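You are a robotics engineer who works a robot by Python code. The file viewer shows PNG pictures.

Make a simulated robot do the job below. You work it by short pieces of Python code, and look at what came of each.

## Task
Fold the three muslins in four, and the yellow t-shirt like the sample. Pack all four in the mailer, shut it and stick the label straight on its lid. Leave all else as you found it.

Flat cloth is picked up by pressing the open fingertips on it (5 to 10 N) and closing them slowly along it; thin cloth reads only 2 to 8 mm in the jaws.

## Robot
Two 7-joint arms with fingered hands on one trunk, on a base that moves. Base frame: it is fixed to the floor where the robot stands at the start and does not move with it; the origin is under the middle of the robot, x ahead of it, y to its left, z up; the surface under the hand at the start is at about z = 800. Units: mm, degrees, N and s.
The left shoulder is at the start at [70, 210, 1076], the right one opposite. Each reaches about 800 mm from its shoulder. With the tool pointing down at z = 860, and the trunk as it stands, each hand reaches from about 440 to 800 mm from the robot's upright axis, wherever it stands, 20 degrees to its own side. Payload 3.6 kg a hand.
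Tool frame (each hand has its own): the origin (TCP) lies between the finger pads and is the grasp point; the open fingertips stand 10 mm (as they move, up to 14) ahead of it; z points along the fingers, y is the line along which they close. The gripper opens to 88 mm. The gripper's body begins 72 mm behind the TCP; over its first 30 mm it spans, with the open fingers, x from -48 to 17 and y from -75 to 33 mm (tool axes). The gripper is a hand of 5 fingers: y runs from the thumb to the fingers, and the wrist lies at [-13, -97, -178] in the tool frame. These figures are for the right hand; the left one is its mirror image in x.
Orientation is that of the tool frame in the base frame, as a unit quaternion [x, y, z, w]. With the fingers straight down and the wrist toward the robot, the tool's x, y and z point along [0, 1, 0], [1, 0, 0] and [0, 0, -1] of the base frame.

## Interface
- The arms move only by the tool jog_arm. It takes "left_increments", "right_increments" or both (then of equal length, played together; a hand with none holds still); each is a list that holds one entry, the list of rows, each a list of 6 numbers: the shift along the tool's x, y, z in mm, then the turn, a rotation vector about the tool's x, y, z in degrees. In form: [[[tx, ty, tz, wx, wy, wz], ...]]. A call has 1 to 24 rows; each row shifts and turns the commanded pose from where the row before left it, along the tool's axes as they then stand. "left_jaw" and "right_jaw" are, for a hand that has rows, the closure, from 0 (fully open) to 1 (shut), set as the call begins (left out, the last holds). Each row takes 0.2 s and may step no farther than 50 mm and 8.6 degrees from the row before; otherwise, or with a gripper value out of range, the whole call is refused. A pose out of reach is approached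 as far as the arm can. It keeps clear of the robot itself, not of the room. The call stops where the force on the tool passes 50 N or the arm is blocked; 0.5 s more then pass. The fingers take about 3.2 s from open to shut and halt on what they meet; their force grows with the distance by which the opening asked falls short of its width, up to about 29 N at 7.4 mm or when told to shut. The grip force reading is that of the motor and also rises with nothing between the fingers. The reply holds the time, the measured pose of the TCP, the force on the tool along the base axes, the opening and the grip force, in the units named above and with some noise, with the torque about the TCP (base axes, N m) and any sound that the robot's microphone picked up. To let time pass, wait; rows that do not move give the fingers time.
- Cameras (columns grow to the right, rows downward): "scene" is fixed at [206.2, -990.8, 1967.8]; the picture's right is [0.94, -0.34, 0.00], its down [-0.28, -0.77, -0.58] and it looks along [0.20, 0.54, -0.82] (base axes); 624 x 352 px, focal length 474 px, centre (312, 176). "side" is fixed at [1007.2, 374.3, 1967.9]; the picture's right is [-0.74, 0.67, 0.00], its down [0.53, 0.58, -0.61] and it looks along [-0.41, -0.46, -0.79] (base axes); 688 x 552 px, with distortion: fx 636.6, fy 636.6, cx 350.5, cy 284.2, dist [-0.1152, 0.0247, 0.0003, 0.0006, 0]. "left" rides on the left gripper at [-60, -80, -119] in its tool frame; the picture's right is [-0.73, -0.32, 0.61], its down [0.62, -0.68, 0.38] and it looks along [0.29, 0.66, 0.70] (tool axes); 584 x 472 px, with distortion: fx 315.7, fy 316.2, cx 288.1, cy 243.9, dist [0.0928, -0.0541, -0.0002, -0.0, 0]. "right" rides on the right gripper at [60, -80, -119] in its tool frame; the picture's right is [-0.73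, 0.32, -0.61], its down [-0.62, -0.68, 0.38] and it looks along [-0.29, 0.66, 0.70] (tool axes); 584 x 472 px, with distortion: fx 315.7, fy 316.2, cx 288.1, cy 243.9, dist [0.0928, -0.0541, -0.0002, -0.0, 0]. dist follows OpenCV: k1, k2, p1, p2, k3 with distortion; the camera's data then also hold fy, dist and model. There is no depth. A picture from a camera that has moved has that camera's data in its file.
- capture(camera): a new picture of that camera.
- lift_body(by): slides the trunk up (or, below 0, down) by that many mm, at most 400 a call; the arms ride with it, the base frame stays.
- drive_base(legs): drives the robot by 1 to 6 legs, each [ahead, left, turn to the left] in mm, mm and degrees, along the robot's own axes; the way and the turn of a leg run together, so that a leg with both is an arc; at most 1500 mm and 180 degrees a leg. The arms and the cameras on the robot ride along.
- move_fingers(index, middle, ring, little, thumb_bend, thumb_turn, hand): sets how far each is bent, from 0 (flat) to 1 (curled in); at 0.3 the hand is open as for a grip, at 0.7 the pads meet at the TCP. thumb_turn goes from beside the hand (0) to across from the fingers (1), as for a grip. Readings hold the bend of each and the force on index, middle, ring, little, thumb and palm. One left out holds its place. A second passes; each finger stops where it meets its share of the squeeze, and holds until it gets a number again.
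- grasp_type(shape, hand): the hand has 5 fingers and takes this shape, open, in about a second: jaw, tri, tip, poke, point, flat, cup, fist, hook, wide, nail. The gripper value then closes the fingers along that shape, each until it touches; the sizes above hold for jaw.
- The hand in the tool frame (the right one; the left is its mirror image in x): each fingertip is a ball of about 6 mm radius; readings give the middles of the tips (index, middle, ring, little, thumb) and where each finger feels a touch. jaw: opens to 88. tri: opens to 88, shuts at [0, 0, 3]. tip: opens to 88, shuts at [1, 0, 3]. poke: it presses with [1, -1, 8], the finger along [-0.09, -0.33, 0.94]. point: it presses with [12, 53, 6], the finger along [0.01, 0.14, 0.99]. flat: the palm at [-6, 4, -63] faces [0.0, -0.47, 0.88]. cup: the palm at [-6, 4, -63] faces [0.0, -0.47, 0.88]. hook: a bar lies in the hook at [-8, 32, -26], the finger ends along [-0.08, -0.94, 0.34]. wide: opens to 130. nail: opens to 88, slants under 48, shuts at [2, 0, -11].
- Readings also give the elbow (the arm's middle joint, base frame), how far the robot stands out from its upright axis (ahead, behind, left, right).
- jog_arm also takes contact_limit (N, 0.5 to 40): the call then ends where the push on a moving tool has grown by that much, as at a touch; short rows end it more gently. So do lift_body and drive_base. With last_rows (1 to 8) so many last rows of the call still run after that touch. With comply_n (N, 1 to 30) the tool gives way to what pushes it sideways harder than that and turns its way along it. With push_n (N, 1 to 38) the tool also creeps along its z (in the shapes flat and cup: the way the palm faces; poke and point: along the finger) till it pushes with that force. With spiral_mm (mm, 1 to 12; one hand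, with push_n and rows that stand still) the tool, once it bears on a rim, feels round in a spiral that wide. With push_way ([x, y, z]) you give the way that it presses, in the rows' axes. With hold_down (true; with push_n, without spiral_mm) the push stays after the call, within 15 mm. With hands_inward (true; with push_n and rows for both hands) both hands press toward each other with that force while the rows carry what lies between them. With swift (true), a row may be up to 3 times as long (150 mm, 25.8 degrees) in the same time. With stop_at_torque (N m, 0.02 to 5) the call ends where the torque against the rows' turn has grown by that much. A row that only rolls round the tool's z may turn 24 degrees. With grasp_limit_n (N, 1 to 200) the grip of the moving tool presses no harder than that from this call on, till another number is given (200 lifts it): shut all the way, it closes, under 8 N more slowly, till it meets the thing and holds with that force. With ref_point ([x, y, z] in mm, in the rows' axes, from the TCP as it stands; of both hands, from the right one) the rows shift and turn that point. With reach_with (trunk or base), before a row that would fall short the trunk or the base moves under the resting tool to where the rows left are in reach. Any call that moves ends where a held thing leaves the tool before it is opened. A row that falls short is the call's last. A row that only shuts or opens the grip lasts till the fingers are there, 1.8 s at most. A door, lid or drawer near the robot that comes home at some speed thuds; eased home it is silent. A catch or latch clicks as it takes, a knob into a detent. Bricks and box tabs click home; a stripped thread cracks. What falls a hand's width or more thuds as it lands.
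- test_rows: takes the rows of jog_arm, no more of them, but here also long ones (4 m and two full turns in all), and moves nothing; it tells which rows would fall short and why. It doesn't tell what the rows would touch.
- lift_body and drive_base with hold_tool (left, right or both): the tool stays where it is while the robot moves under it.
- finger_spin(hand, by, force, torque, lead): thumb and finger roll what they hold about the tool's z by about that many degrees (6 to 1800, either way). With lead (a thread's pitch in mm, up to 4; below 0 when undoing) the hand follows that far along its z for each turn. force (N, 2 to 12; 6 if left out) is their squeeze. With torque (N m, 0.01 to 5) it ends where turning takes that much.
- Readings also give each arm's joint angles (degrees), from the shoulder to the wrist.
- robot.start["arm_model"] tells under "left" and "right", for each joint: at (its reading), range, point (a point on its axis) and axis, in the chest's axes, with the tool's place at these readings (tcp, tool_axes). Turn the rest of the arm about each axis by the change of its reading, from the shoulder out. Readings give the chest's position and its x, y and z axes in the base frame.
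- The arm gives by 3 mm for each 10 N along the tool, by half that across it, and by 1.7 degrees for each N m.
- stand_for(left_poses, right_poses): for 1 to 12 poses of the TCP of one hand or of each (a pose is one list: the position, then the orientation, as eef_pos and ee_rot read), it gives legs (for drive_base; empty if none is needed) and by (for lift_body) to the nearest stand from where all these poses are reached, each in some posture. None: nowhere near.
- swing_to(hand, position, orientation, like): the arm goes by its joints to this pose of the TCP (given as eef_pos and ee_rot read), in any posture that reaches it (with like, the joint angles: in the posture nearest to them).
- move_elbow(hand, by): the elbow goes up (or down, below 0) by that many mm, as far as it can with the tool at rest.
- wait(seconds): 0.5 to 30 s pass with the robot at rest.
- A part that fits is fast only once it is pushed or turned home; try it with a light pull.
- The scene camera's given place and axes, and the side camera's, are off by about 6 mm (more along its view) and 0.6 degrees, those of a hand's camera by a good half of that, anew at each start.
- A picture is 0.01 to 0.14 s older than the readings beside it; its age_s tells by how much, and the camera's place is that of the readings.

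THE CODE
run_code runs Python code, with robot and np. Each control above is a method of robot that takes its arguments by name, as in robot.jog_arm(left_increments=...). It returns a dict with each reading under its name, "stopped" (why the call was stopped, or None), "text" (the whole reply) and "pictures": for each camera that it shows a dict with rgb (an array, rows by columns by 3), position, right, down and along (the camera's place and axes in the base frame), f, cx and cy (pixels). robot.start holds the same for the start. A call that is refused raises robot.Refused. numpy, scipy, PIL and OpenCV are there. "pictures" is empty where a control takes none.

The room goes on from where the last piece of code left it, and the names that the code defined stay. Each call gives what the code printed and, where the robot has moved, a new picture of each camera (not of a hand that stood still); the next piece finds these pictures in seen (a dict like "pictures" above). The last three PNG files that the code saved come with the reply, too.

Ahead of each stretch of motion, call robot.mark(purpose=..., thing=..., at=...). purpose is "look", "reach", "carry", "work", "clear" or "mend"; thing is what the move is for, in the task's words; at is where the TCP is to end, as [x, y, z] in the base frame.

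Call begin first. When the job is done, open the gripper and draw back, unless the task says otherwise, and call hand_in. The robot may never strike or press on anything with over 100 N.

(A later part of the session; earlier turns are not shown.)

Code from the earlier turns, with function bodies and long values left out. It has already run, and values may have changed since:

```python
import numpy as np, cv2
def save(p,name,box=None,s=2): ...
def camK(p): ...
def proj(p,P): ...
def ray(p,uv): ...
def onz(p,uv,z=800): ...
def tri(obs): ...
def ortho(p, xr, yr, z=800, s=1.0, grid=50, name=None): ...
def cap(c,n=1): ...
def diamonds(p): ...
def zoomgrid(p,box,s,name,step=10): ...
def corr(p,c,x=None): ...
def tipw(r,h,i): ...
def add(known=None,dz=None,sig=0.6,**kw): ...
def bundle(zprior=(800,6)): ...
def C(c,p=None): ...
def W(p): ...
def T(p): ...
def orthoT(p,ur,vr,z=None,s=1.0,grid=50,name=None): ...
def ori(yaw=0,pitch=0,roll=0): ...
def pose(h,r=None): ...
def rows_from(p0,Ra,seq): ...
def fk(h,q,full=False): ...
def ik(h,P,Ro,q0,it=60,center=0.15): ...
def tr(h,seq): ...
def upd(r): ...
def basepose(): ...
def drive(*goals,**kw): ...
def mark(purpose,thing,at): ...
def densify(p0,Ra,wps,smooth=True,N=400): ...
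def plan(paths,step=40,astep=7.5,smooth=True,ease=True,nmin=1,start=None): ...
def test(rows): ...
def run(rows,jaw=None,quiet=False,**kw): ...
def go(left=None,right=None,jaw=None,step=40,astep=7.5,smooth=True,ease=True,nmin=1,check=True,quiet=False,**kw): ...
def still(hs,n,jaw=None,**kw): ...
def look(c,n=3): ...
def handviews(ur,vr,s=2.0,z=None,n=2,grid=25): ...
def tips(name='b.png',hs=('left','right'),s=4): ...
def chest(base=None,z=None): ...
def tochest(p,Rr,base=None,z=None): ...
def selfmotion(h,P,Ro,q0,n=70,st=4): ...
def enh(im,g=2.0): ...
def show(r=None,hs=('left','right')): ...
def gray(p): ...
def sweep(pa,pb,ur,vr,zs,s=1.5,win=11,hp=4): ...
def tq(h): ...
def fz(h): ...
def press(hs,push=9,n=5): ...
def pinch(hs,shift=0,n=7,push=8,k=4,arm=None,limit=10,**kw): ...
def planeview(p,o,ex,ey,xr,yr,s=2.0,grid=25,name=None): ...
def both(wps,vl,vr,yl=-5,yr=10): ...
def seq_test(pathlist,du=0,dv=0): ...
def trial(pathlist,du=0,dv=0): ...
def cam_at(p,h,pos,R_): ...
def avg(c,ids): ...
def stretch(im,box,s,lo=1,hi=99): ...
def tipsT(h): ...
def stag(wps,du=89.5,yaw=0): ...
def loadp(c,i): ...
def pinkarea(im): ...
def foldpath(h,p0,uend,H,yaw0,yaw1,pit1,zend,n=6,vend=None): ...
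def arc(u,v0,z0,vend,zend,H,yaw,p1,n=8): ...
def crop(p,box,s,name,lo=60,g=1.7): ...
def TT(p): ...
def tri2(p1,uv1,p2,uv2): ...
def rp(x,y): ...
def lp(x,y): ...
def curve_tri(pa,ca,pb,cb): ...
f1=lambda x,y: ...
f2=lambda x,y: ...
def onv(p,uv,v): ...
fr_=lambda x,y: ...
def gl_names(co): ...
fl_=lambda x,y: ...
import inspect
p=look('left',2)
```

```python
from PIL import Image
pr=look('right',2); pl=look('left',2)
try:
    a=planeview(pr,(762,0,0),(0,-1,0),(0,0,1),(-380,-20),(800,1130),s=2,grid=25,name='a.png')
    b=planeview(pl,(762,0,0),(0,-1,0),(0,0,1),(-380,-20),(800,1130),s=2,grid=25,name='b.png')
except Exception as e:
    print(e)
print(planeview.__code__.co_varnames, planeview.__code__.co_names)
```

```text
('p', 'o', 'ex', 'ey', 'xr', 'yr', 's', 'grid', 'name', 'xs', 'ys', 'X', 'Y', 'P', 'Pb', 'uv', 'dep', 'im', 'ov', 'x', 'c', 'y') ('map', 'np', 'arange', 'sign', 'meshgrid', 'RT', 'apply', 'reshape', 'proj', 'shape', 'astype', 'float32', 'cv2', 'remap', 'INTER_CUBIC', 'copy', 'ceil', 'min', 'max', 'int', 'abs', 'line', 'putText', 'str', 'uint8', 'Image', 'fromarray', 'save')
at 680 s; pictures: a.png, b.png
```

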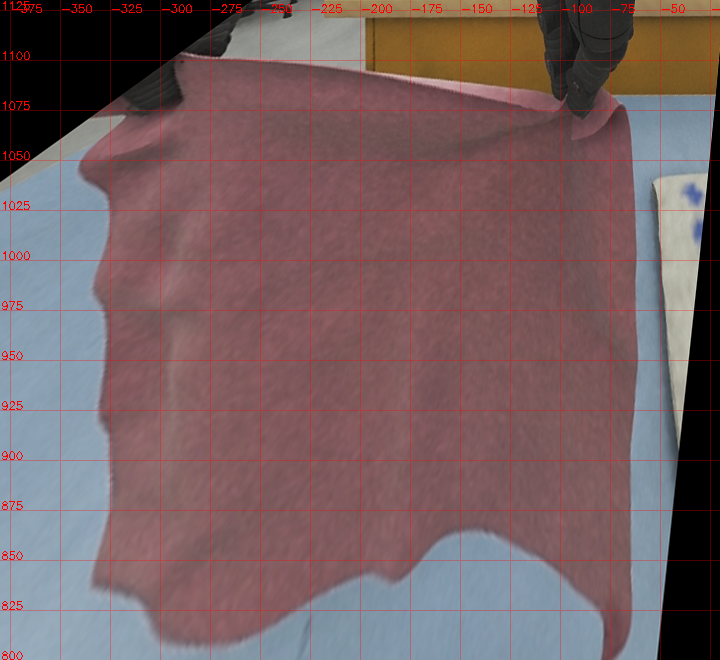

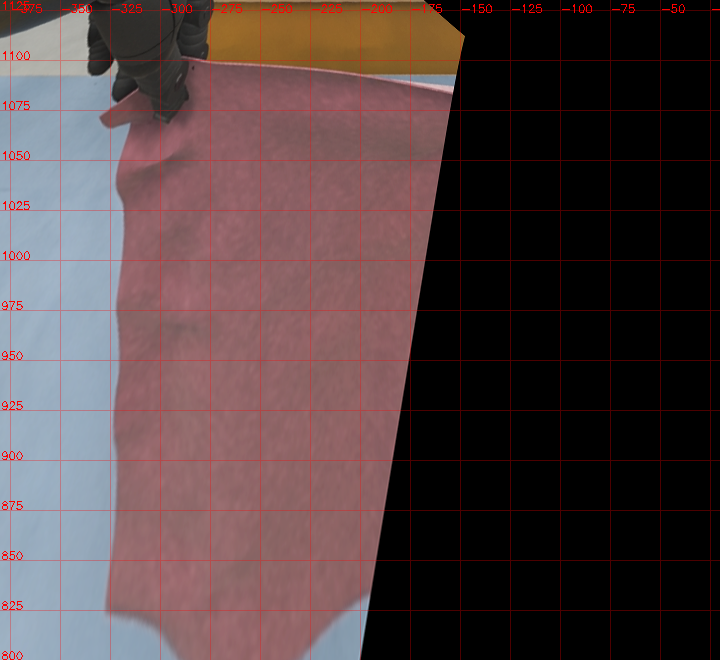

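```python
ps=look('scene',2); pd=look('side',2)
print('BR',tri2(ps,(378,127),pr,(75,440)))
print('BL',tri2(pd,(311,517),pl,(453,435)), tri2(pr,(45,195),pl,(453,435)))
save(ps,'a.png',(350,0,430,140),6)
Lp=[((575,305,1105),ori(-3,10)),((640,305,1050),ori(-3,5)),((750,305,930),ori(-3,5)),((690,305,895),ori(-3,15)),((615,305,824),ori(-3,20))]
Rp=[((575,108,1105),ori(40,10)),((640,108,1050),ori(40,5)),((750,108,930),ori(40,5)),((690,108,895),ori(40,5)),((615,108,824),ori(40,5))]
print(trial([{'left':Lp,'right':Rp}]))
```

```text
BR (array([739.8,  86. , 840.5]), 2.6)
BL (array([755.4, 321.7, 851.5]), 0.2) (array([754.3, 319.3, 861.6]), 3.5)
every row is in reach
left fingertips at the last pose, as now bent (base frame): [[682.0, 96.0, 822.0], [686.0, 111.0, 821.0], [686.0, 126.0, 823.0], [690.0, 139.0, 834.0], [679.0, 104.0, 820.0]]
right fingertips at the last pose, as now bent (base frame): [[620.0, -82.0, 821.0], [625.0, -93.0, 820.0], [626.0, -107.0, 824.0], [631.0, -119.0, 834.0], [614.0, -90.0, 821.0]]
None
at 680 s; pictures: scene, side, a.png
```

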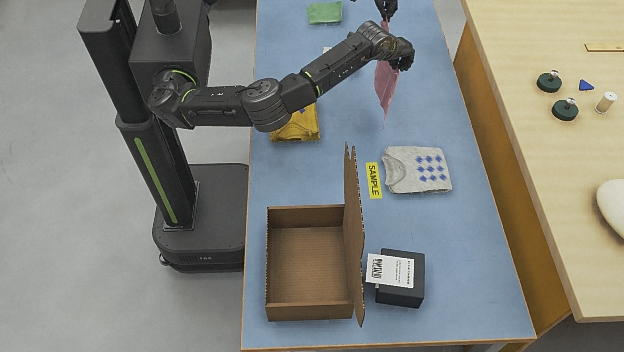

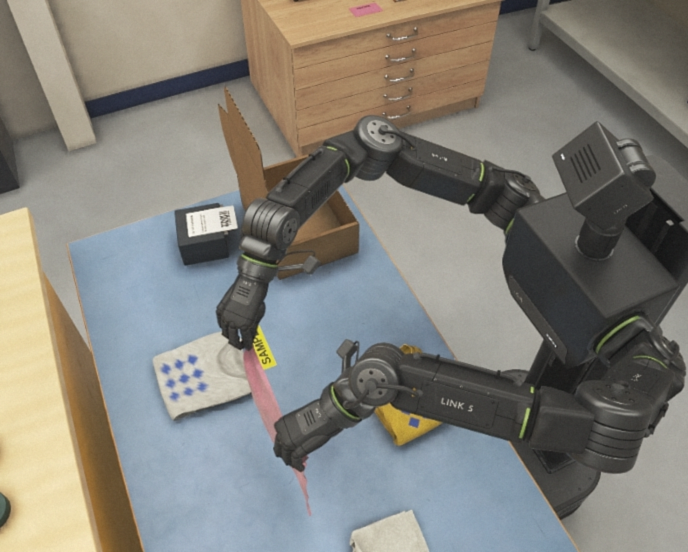

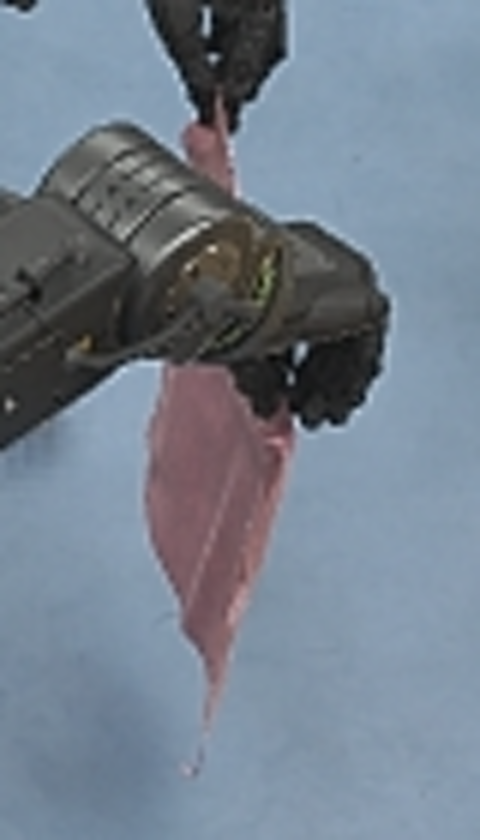

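```python
mark('work','pink muslin',[745,305,930])
go(left=[((585,305,1105),ori(-3,10))],right=[((585,108,1105),ori(40,10))],step=35,quiet=True)
go(left=[((635,305,1055),ori(-3,5)),((745,305,930),ori(-3,0))],right=[((635,108,1055),ori(40,5)),((745,108,930),ori(40,0))],step=32)
handviews((540,800),(30,380),s=2.0)
```

```text
t 685.0 stopped: None base [95.0, 197.1, -0.5]
  left [743.8 304.7 929.1] ypr [-2.7 -0.4 -0.2] F [-0.9 -3.7  0. ] tq(tool) [-0.05  0.06 -0.04] gap 0.0 gf 12.6 ff [0.1, 0.1, 0.0, 0.0, 0.0, 0.1] q [116, 25, -125, 84, 84, -49, 62]
  right [744.3 107.  929.1] ypr [40.3 -0.1  0.2] F [-0.4  4.3 -0.4] tq(tool) [-0.06 -0.06  0.03] gap 0.0 gf 12.9 ff [0.0, 0.0, 0.0, 0.1, 0.0, 0.0] q [109, 28, -116, 75, 110, -42, 1]
at 685 s; pictures: scene, right, left, side, a.png
```

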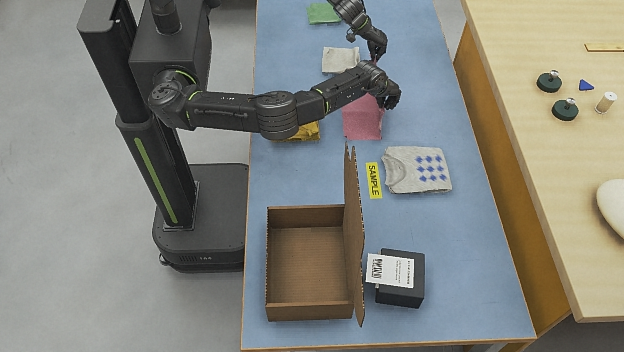

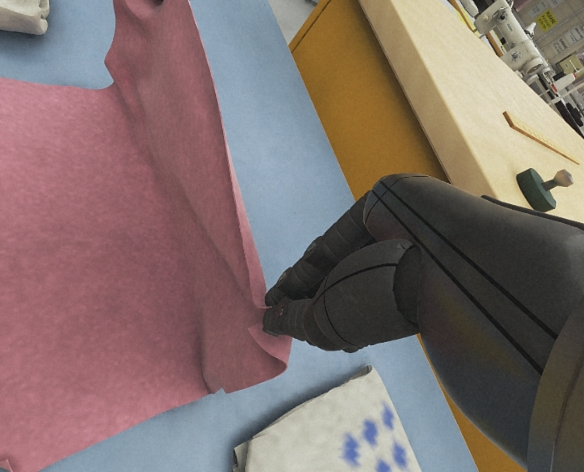

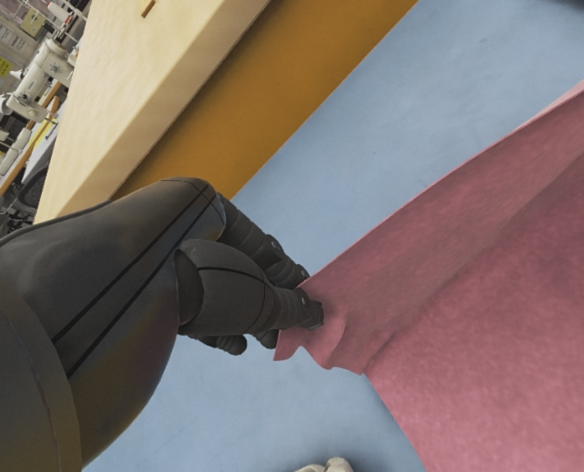

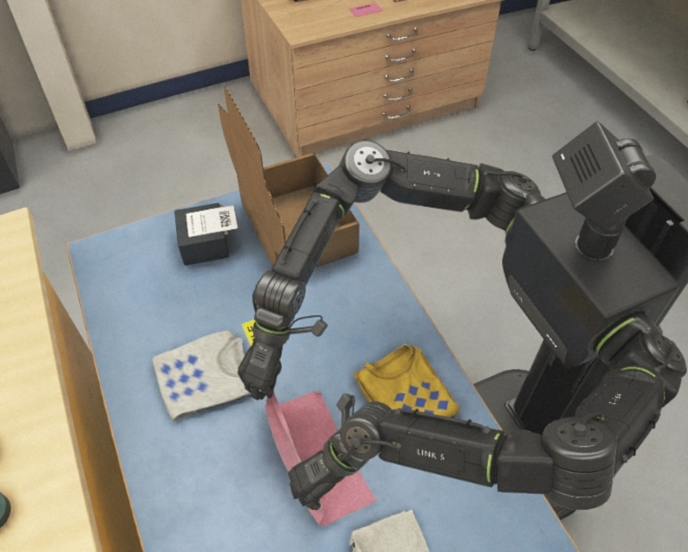

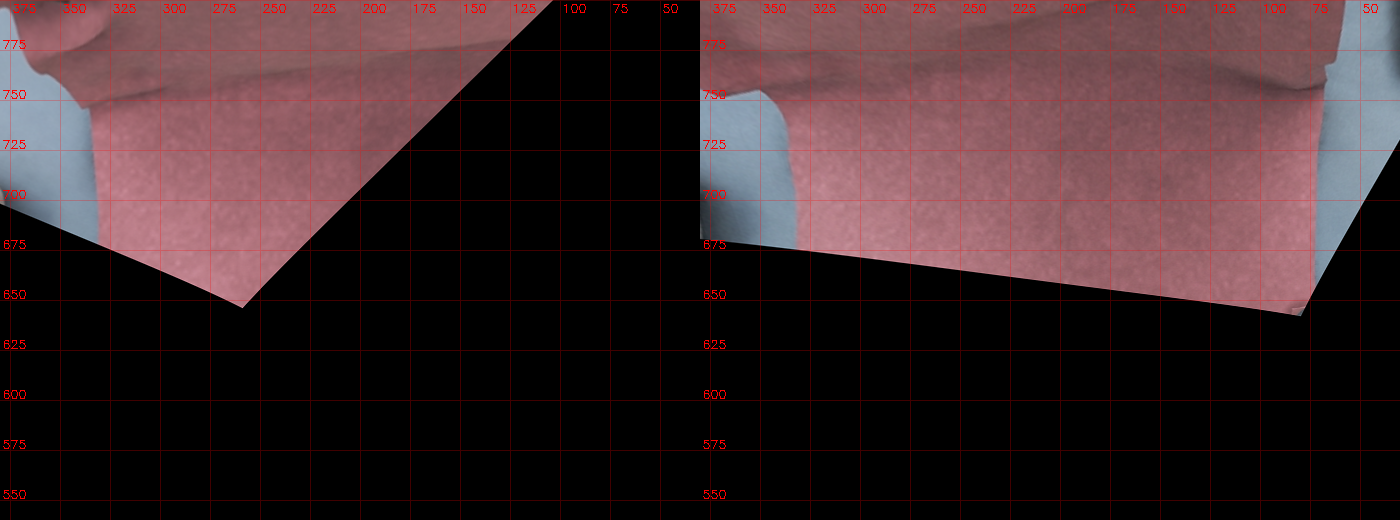

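```python
pd=look('side',3); ps=look('scene',3)
orthoT(pd,(540,800),(30,400),z=804,s=2.5,grid=25,name='a.png')
orthoT(ps,(540,800),(30,400),z=804,s=2.5,grid=25,name='b.png')
save(pd,'c.png',(255,380,390,535),6)
```

```text
at 685 s; pictures: a.png, b.png, c.png
```

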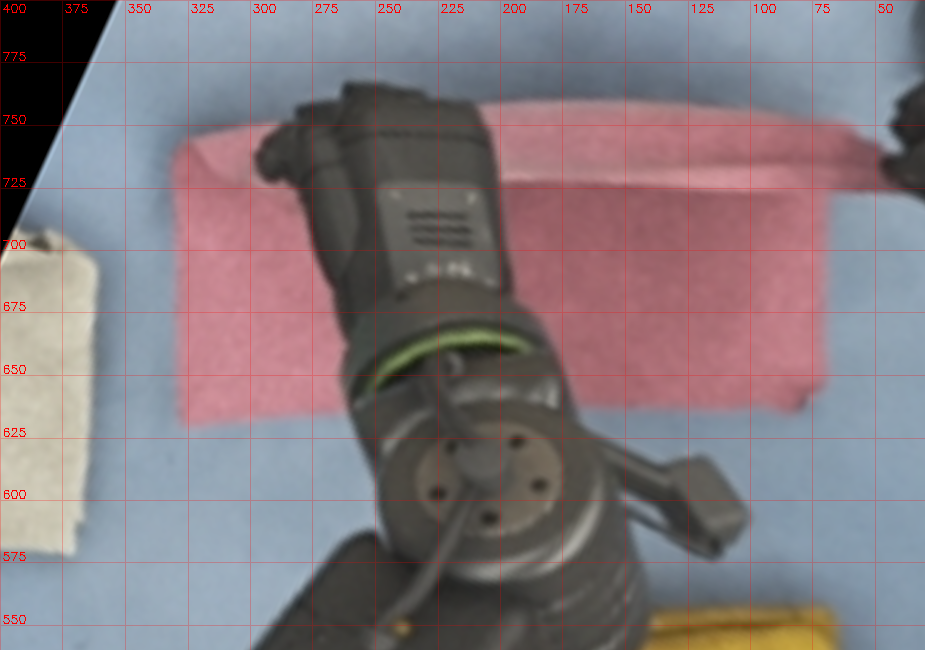

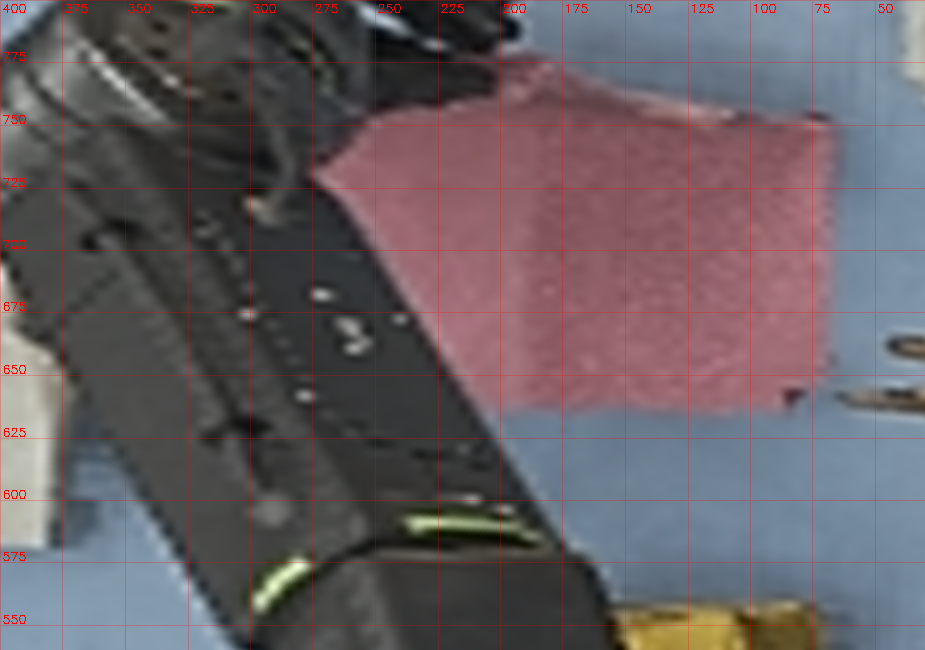

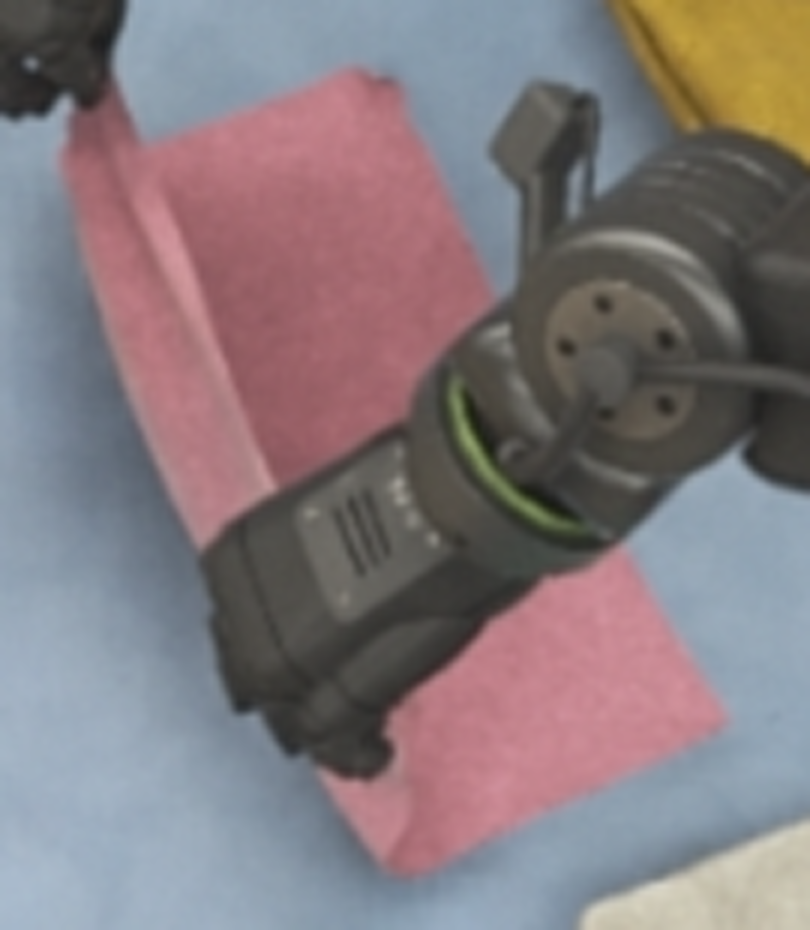

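```python
mark('work','pink muslin',[652,302,826])
go(left=[((700,303,893),ori(-3,12)),((650,302,828),ori(-3,28))],right=[((702,106,893),ori(40,0)),((655,105,828),ori(40,0))],step=26)
pd=look('side',3)
orthoT(pd,(540,800),(30,400),z=806,s=2.5,grid=25,name='b.png')
handviews((590,800),(40,370),s=2.2,z=806)
```

```text
t 687.1 stopped: None base [95.0, 197.1, -0.5]
  left [651.1 302.4 827.8] ypr [-2.9 28.2  0.3] F [ 0.4 -3.9  1.1] tq(tool) [ 0.17  0.21 -0.1 ] gap 0.0 gf 13.1 ff [0.0, 0.0, 0.1, 0.0, 0.0, 0.0] q [98, 36, -127, 120, 7, -72, 116]
  right [655.5 105.1 828.5] ypr [39.6  0.1 -0.1] F [-1.   3.6  0.5] tq(tool) [-0.01 -0.13  0.03] gap 0.0 gf 13.1 ff [0.1, 0.0, 0.0, 0.0, 0.0, 0.1] q [105, 36, -123, 101, 75, -32, 36]
at 687 s; pictures: scene, right, left, side, b.png, a.png
```

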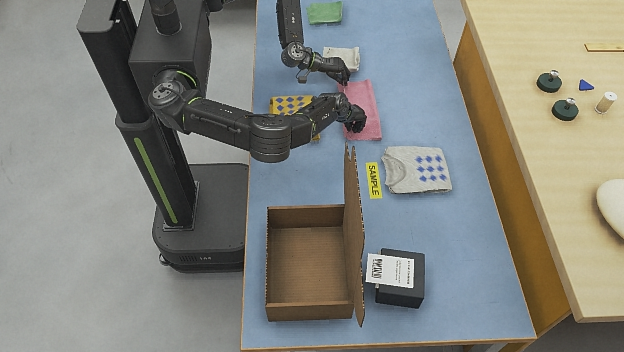

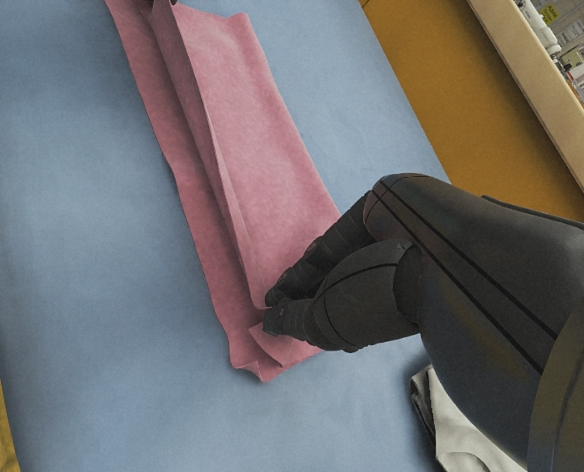

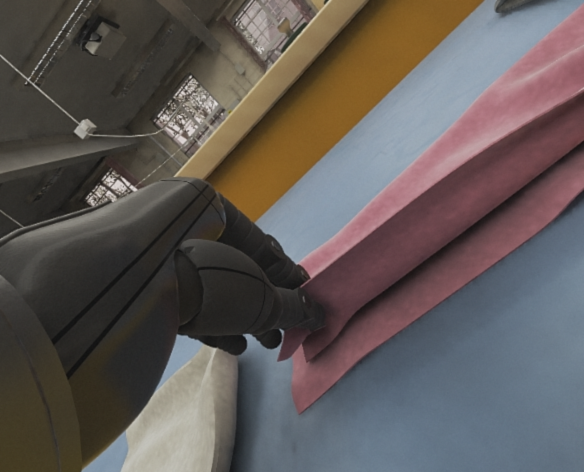

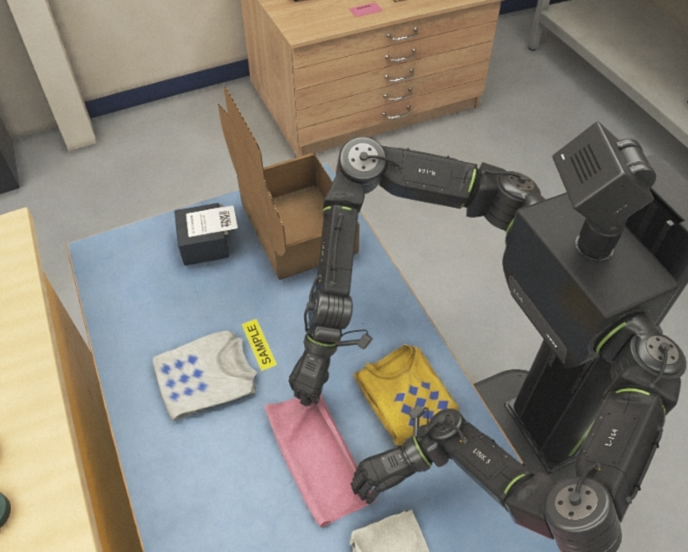

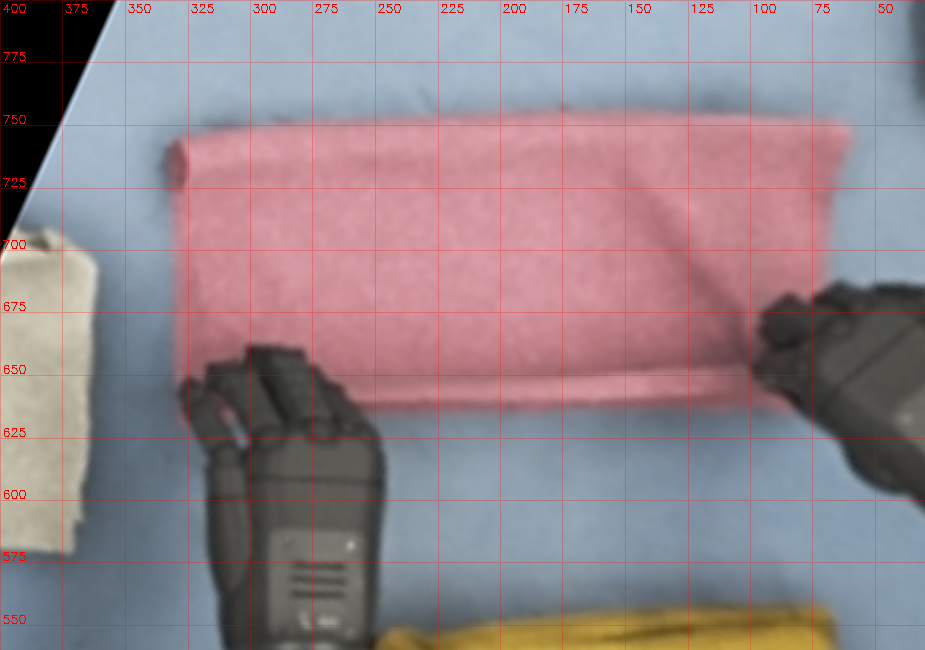

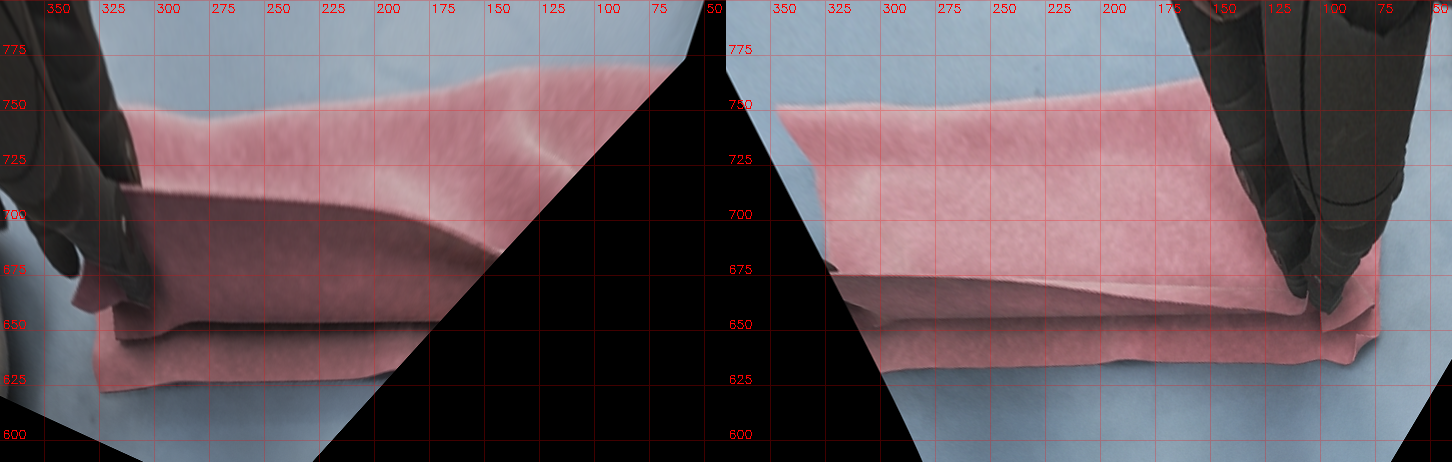

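```python
pr=look('right',3); pl=look('left',3)
crop(pr,(200,260,360,400),6,'a.png',lo=30,g=1.4)
crop(pl,(240,260,400,430),6,'b.png',lo=20,g=1.6)
save(look('scene',3),'c.png',(330,70,400,150),10)
```

```text
at 687 s; pictures: a.png, b.png, c.png
```

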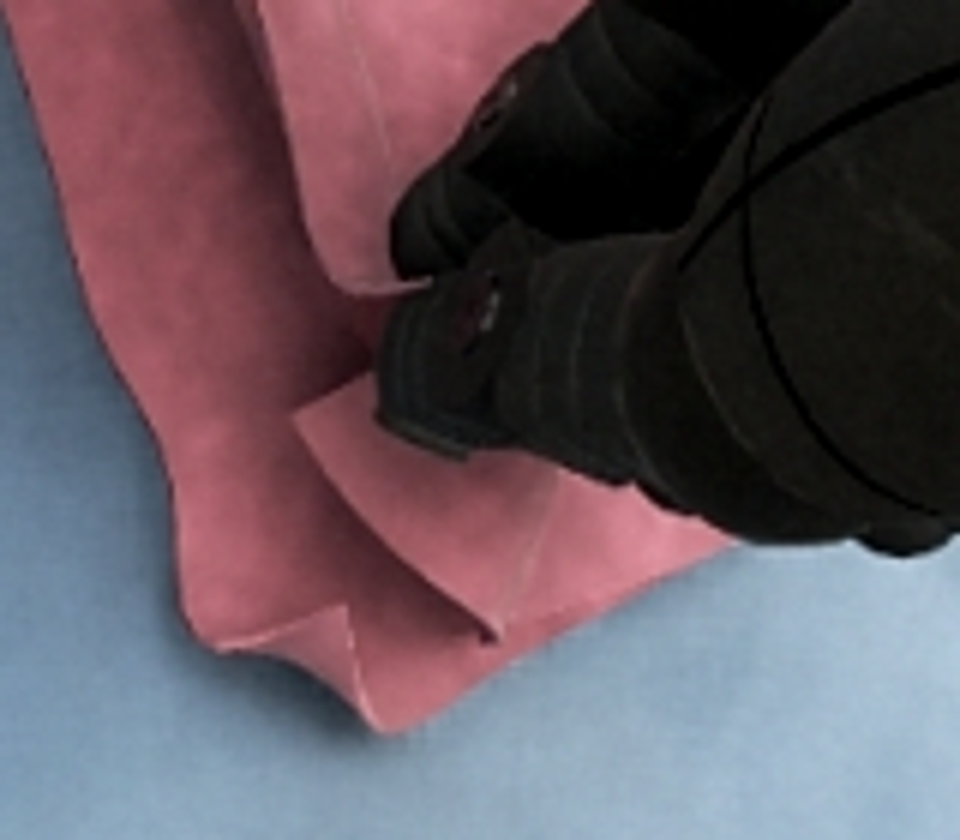

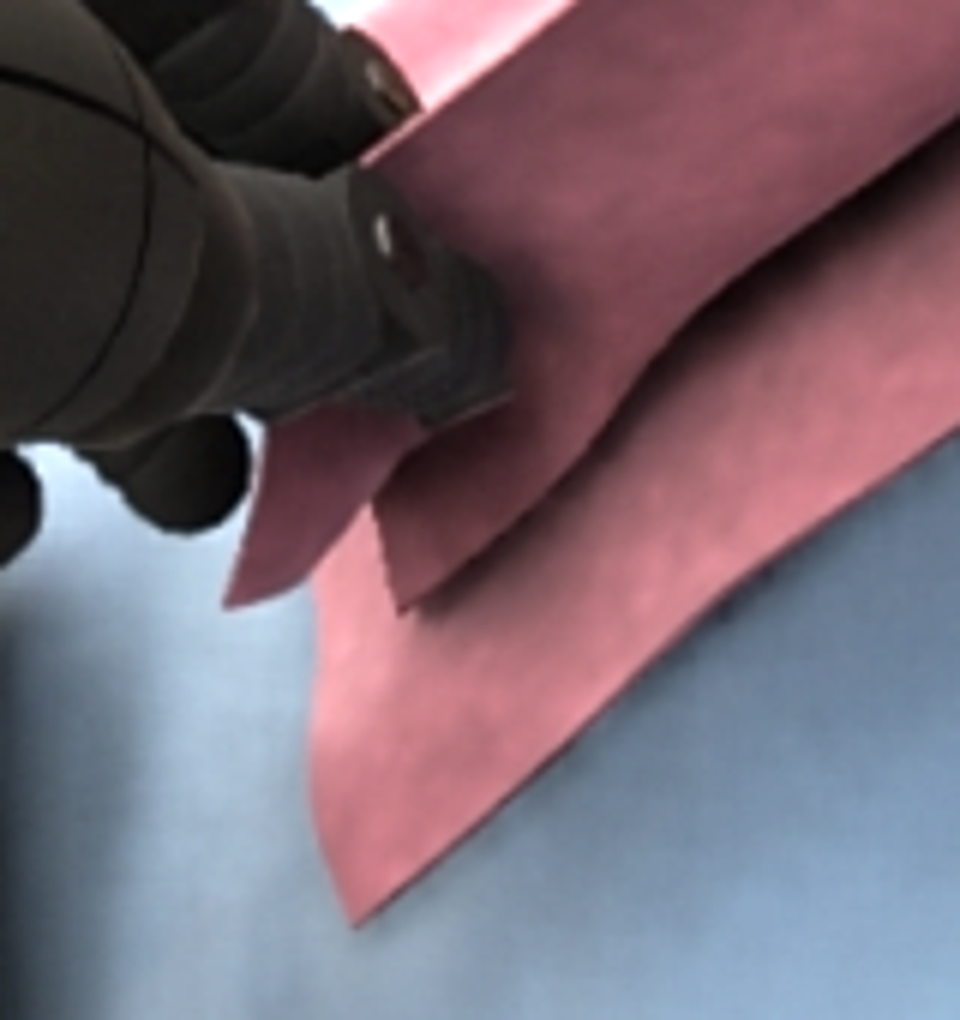

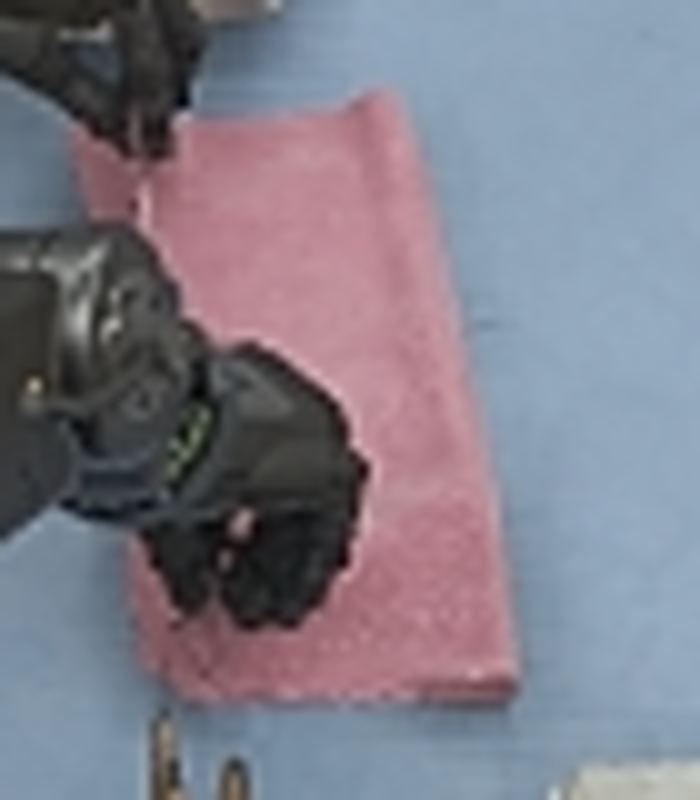

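```python
mark('work','pink muslin',[638,302,819])
go(left=[((638,302,819),ori(-3,28))],right=[((649,107,817),ori(42,0))],step=9,quiet=True)
mark('clear','pink muslin',[610,302,870])
go(left=[((634,302,822),ori(-3,28))],right=[((647,104,817),ori(42,0))],jaw={'left':0.79,'right':0.58},nmin=6,quiet=True)
go(left=[((618,302,826),ori(-3,28)),((600,310,880),ori(-10,15))],right=[((645,103,835),ori(42,0)),((635,95,885),ori(45,0))],step=20)
pd=look('side',3)
orthoT(pd,(540,800),(30,400),z=806,s=2.5,grid=25,name='b.png')
handviews((590,800),(40,370),s=2.2,z=806)
```

```text
t 694.1 stopped: None base [95.0, 197.1, -0.5]
  left [600.1 309.5 879.9] ypr [-10.4  15.2  -0.1] F [ 0.3 -0.3  0.6] tq(tool) [ 0.09  0.05 -0.02] gap 18.5 gf 0.1 ff [0.0, 0.0, 0.1, 0.0, 0.0, 0.0] q [112, 45, -125, 131, 30, -61, 100]
  right [634.8  95.1 885.4] ypr [44.8  0.1 -0.2] F [-1.5  0.8 -0.5] tq(tool) [-0.07 -0.22  0.12] gap 37.4 gf 0.2 ff [0.0, 0.1, 0.0, 0.0, 0.0, 0.0] q [112, 42, -120, 107, 87, -36, 22]
at 694 s; pictures: scene, right, left, side, b.png, a.png
```

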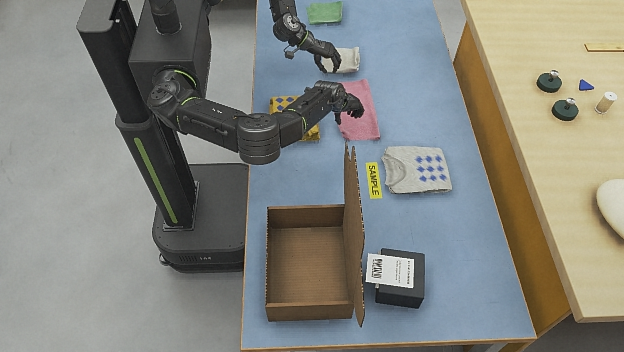

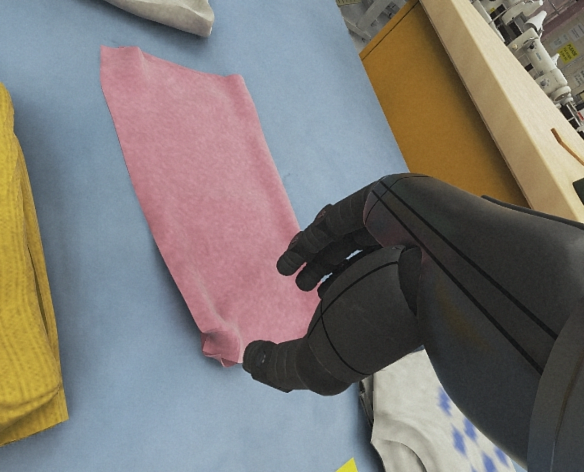

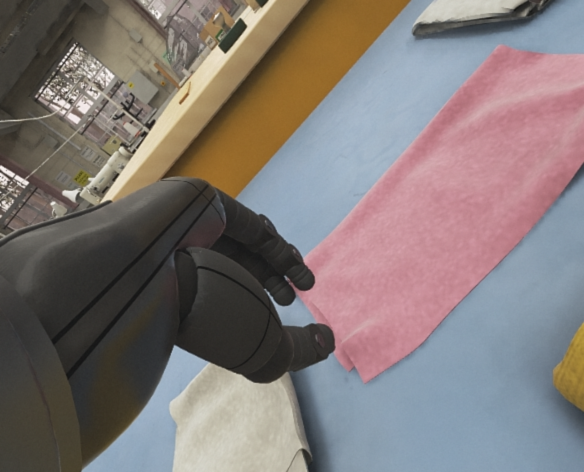

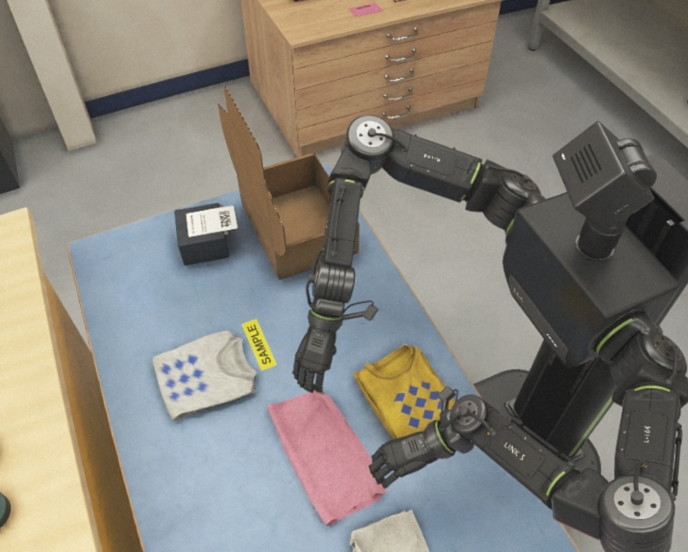

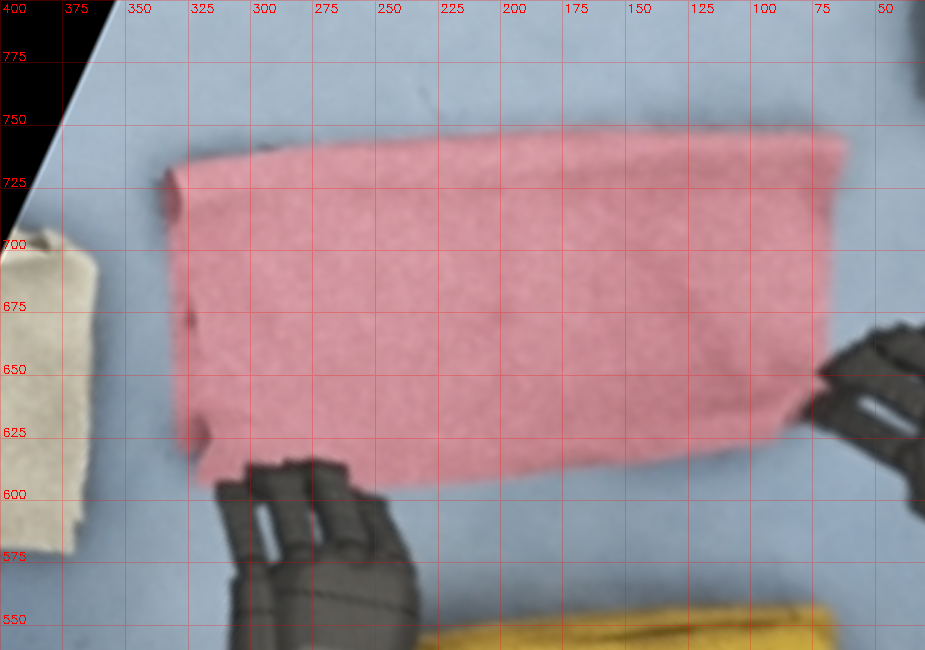

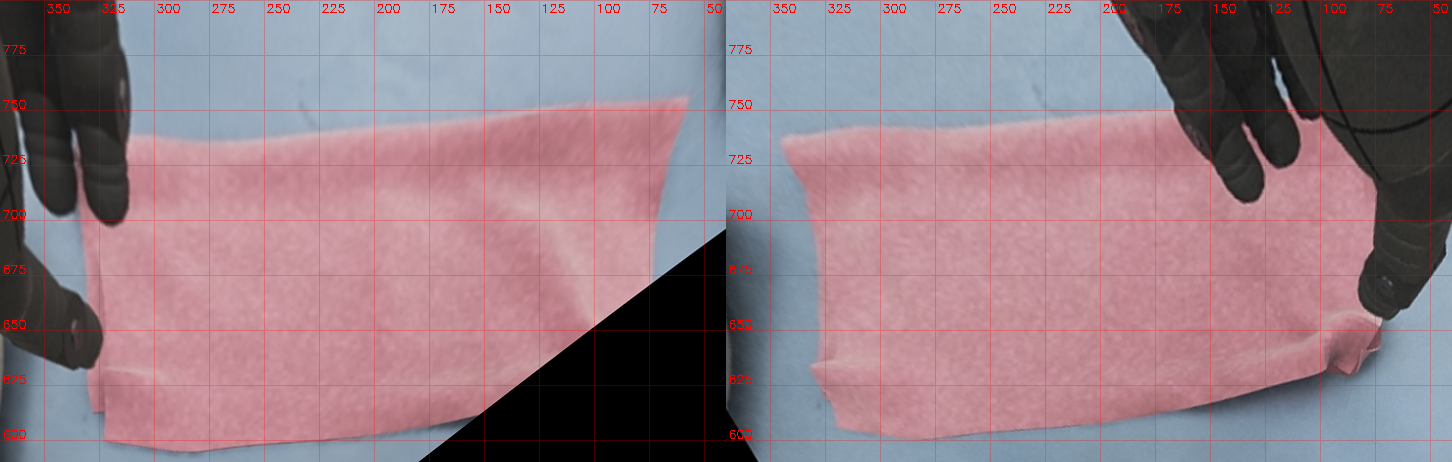

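```python
show()
pr=look('right',3); pl=look('left',3)
crop(pr,(160,270,280,390),8,'a.png',lo=50,g=1.6)
crop(pl,(310,290,440,400),8,'b.png',lo=50,g=1.6)
save(look('scene',3),'c.png',(320,70,400,150),10)
```

```text
t 694.1 stopped: None base [95.0, 197.1, -0.5]
  left [600.1 309.5 879.9] ypr [-10.4  15.2  -0.1] F [ 0.3 -0.3  0.6] tq(tool) [ 0.09  0.05 -0.02] gap 18.5 gf 0.1 ff [0.0, 0.0, 0.1, 0.0, 0.0, 0.0] q [112, 45, -125, 131, 30, -61, 100]
  right [634.8  95.1 885.4] ypr [44.8  0.1 -0.2] F [-1.5  0.8 -0.5] tq(tool) [-0.07 -0.22  0.12] gap 37.4 gf 0.2 ff [0.0, 0.1, 0.0, 0.0, 0.0, 0.0] q [112, 42, -120, 107, 87, -36, 22]
at 694 s; pictures: a.png, b.png, c.png
```

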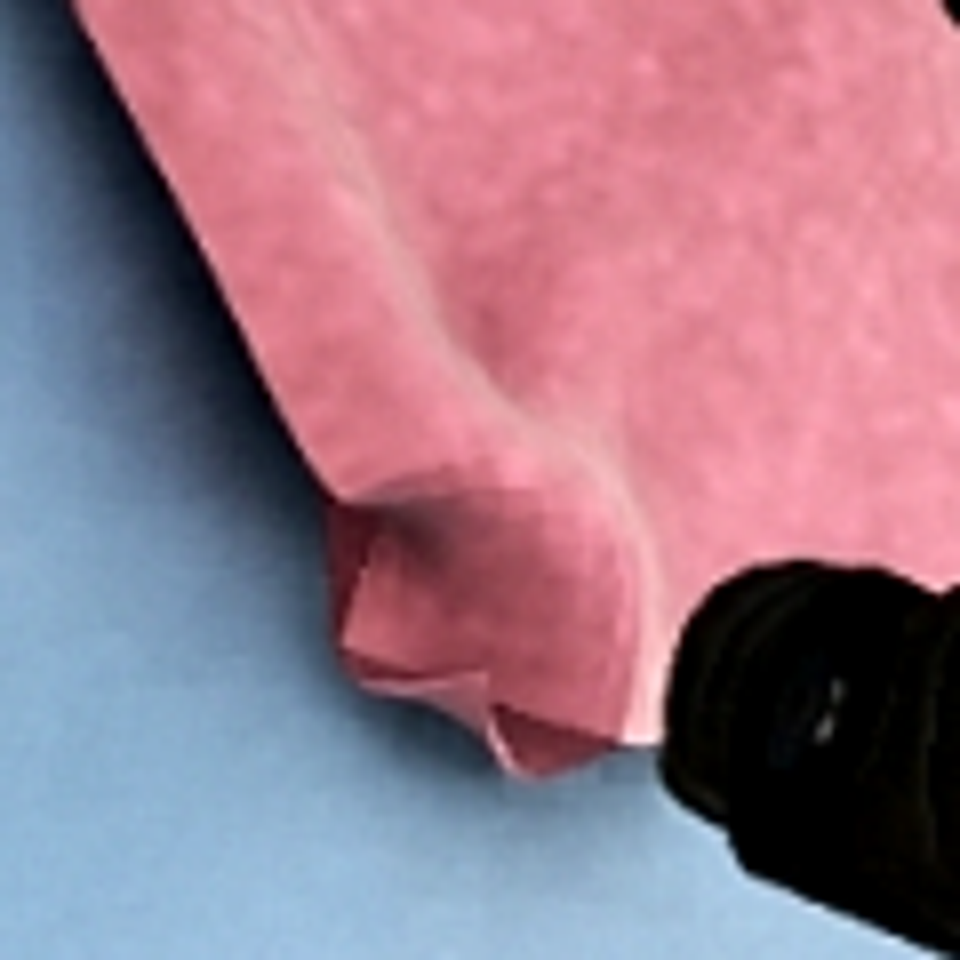

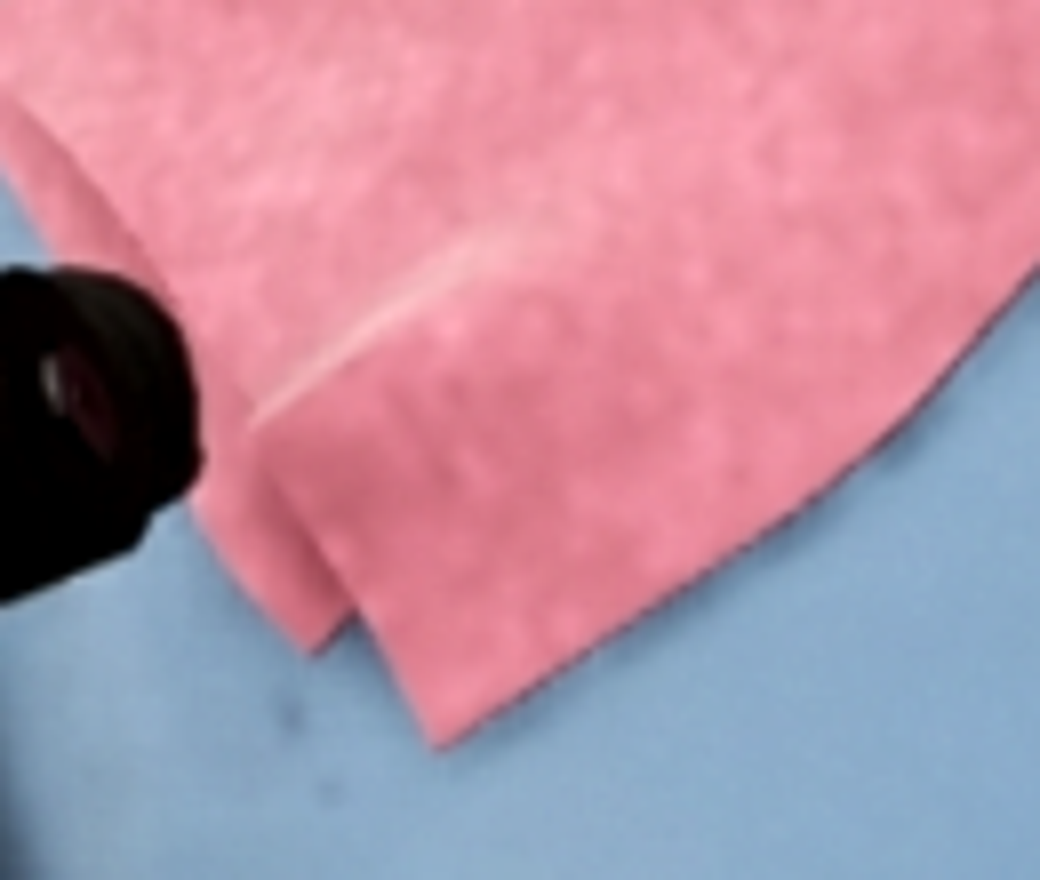

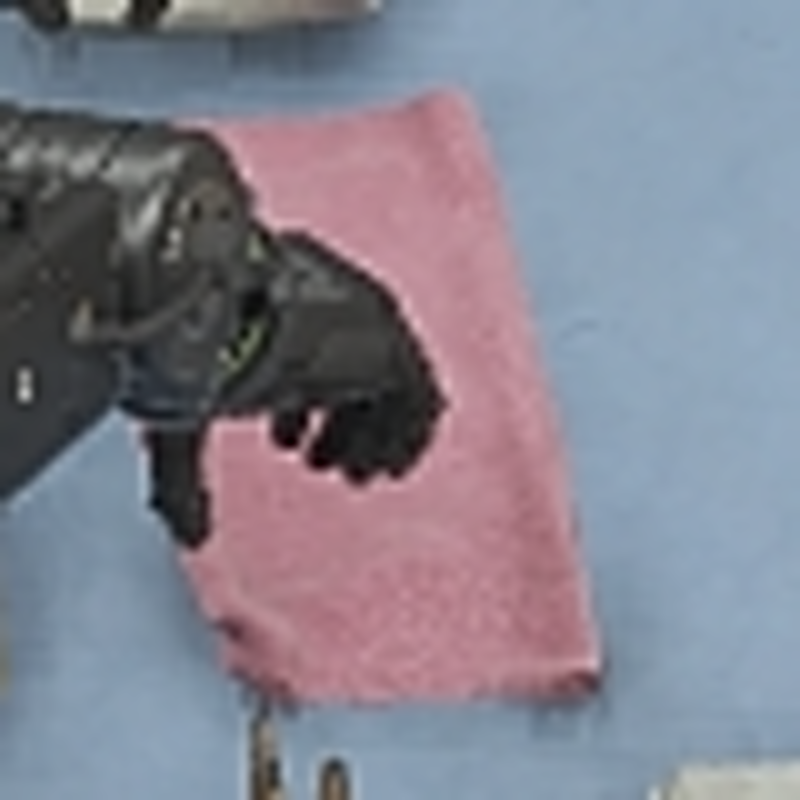

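```python
S=stag([(637,199,850,0),(637,199,819,0)])
print({h:[(np.round(w[0],1).tolist()) for w in S[h]] for h in S})
P={'left':[((705,275,878),ori(-68,3))]+S['left'],'right':[((637,140,878),ori(78,0))]+S['right']}
trial([P,stag([(637,170,947,-0),(637,135,947,-22),(637,309,824,-22),(637,333,826,-22)])])
trial([P,stag([(637,230,947,-0),(637,270,947,22),(637,96,824,22),(637,72,826,22)])])
```

```text
{'left': [[726.5, 199.0, 850.0], [726.5, 199.0, 819.0]], 'right': [[637, 199, 850], [637, 199, 819]]}
every row is in reach
left fingertips at the last pose, as now bent (base frame): [[784.0, 86.0, 829.0], [798.0, 81.0, 829.0], [811.0, 78.0, 832.0], [824.0, 76.0, 842.0], [798.0, 112.0, 818.0]]
right fingertips at the last pose, as now bent (base frame): [[708.0, 146.0, 814.0], [722.0, 142.0, 814.0], [735.0, 140.0, 817.0], [749.0, 141.0, 826.0], [699.0, 101.0, 834.0]]
left hand would fall short: row 6, 7 (row 6: joint 6 at its end (1 is at the shoulder); short by 105.0 mm and 0.0 degrees; no clear posture reaches the last pose from here; it does with the base 71.0 mm ahead and -71.0 to the left; with reach_with the robot looks for a place from which the rows are in reach)
left fingertips at the last pose, as now bent (base frame): [[707.0, -161.0, 816.0], [720.0, -165.0, 816.0], [733.0, -171.0, 819.0], [744.0, -180.0, 828.0], [720.0, -135.0, 828.0]]
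right fingertips at the last pose, as now bent (base frame): [[631.0, -100.0, 832.0], [645.0, -105.0, 832.0], [658.0, -109.0, 835.0], [669.0, -116.0, 845.0], [622.0, -147.0, 815.0]]
at 694 s; pictures: scene, side
```

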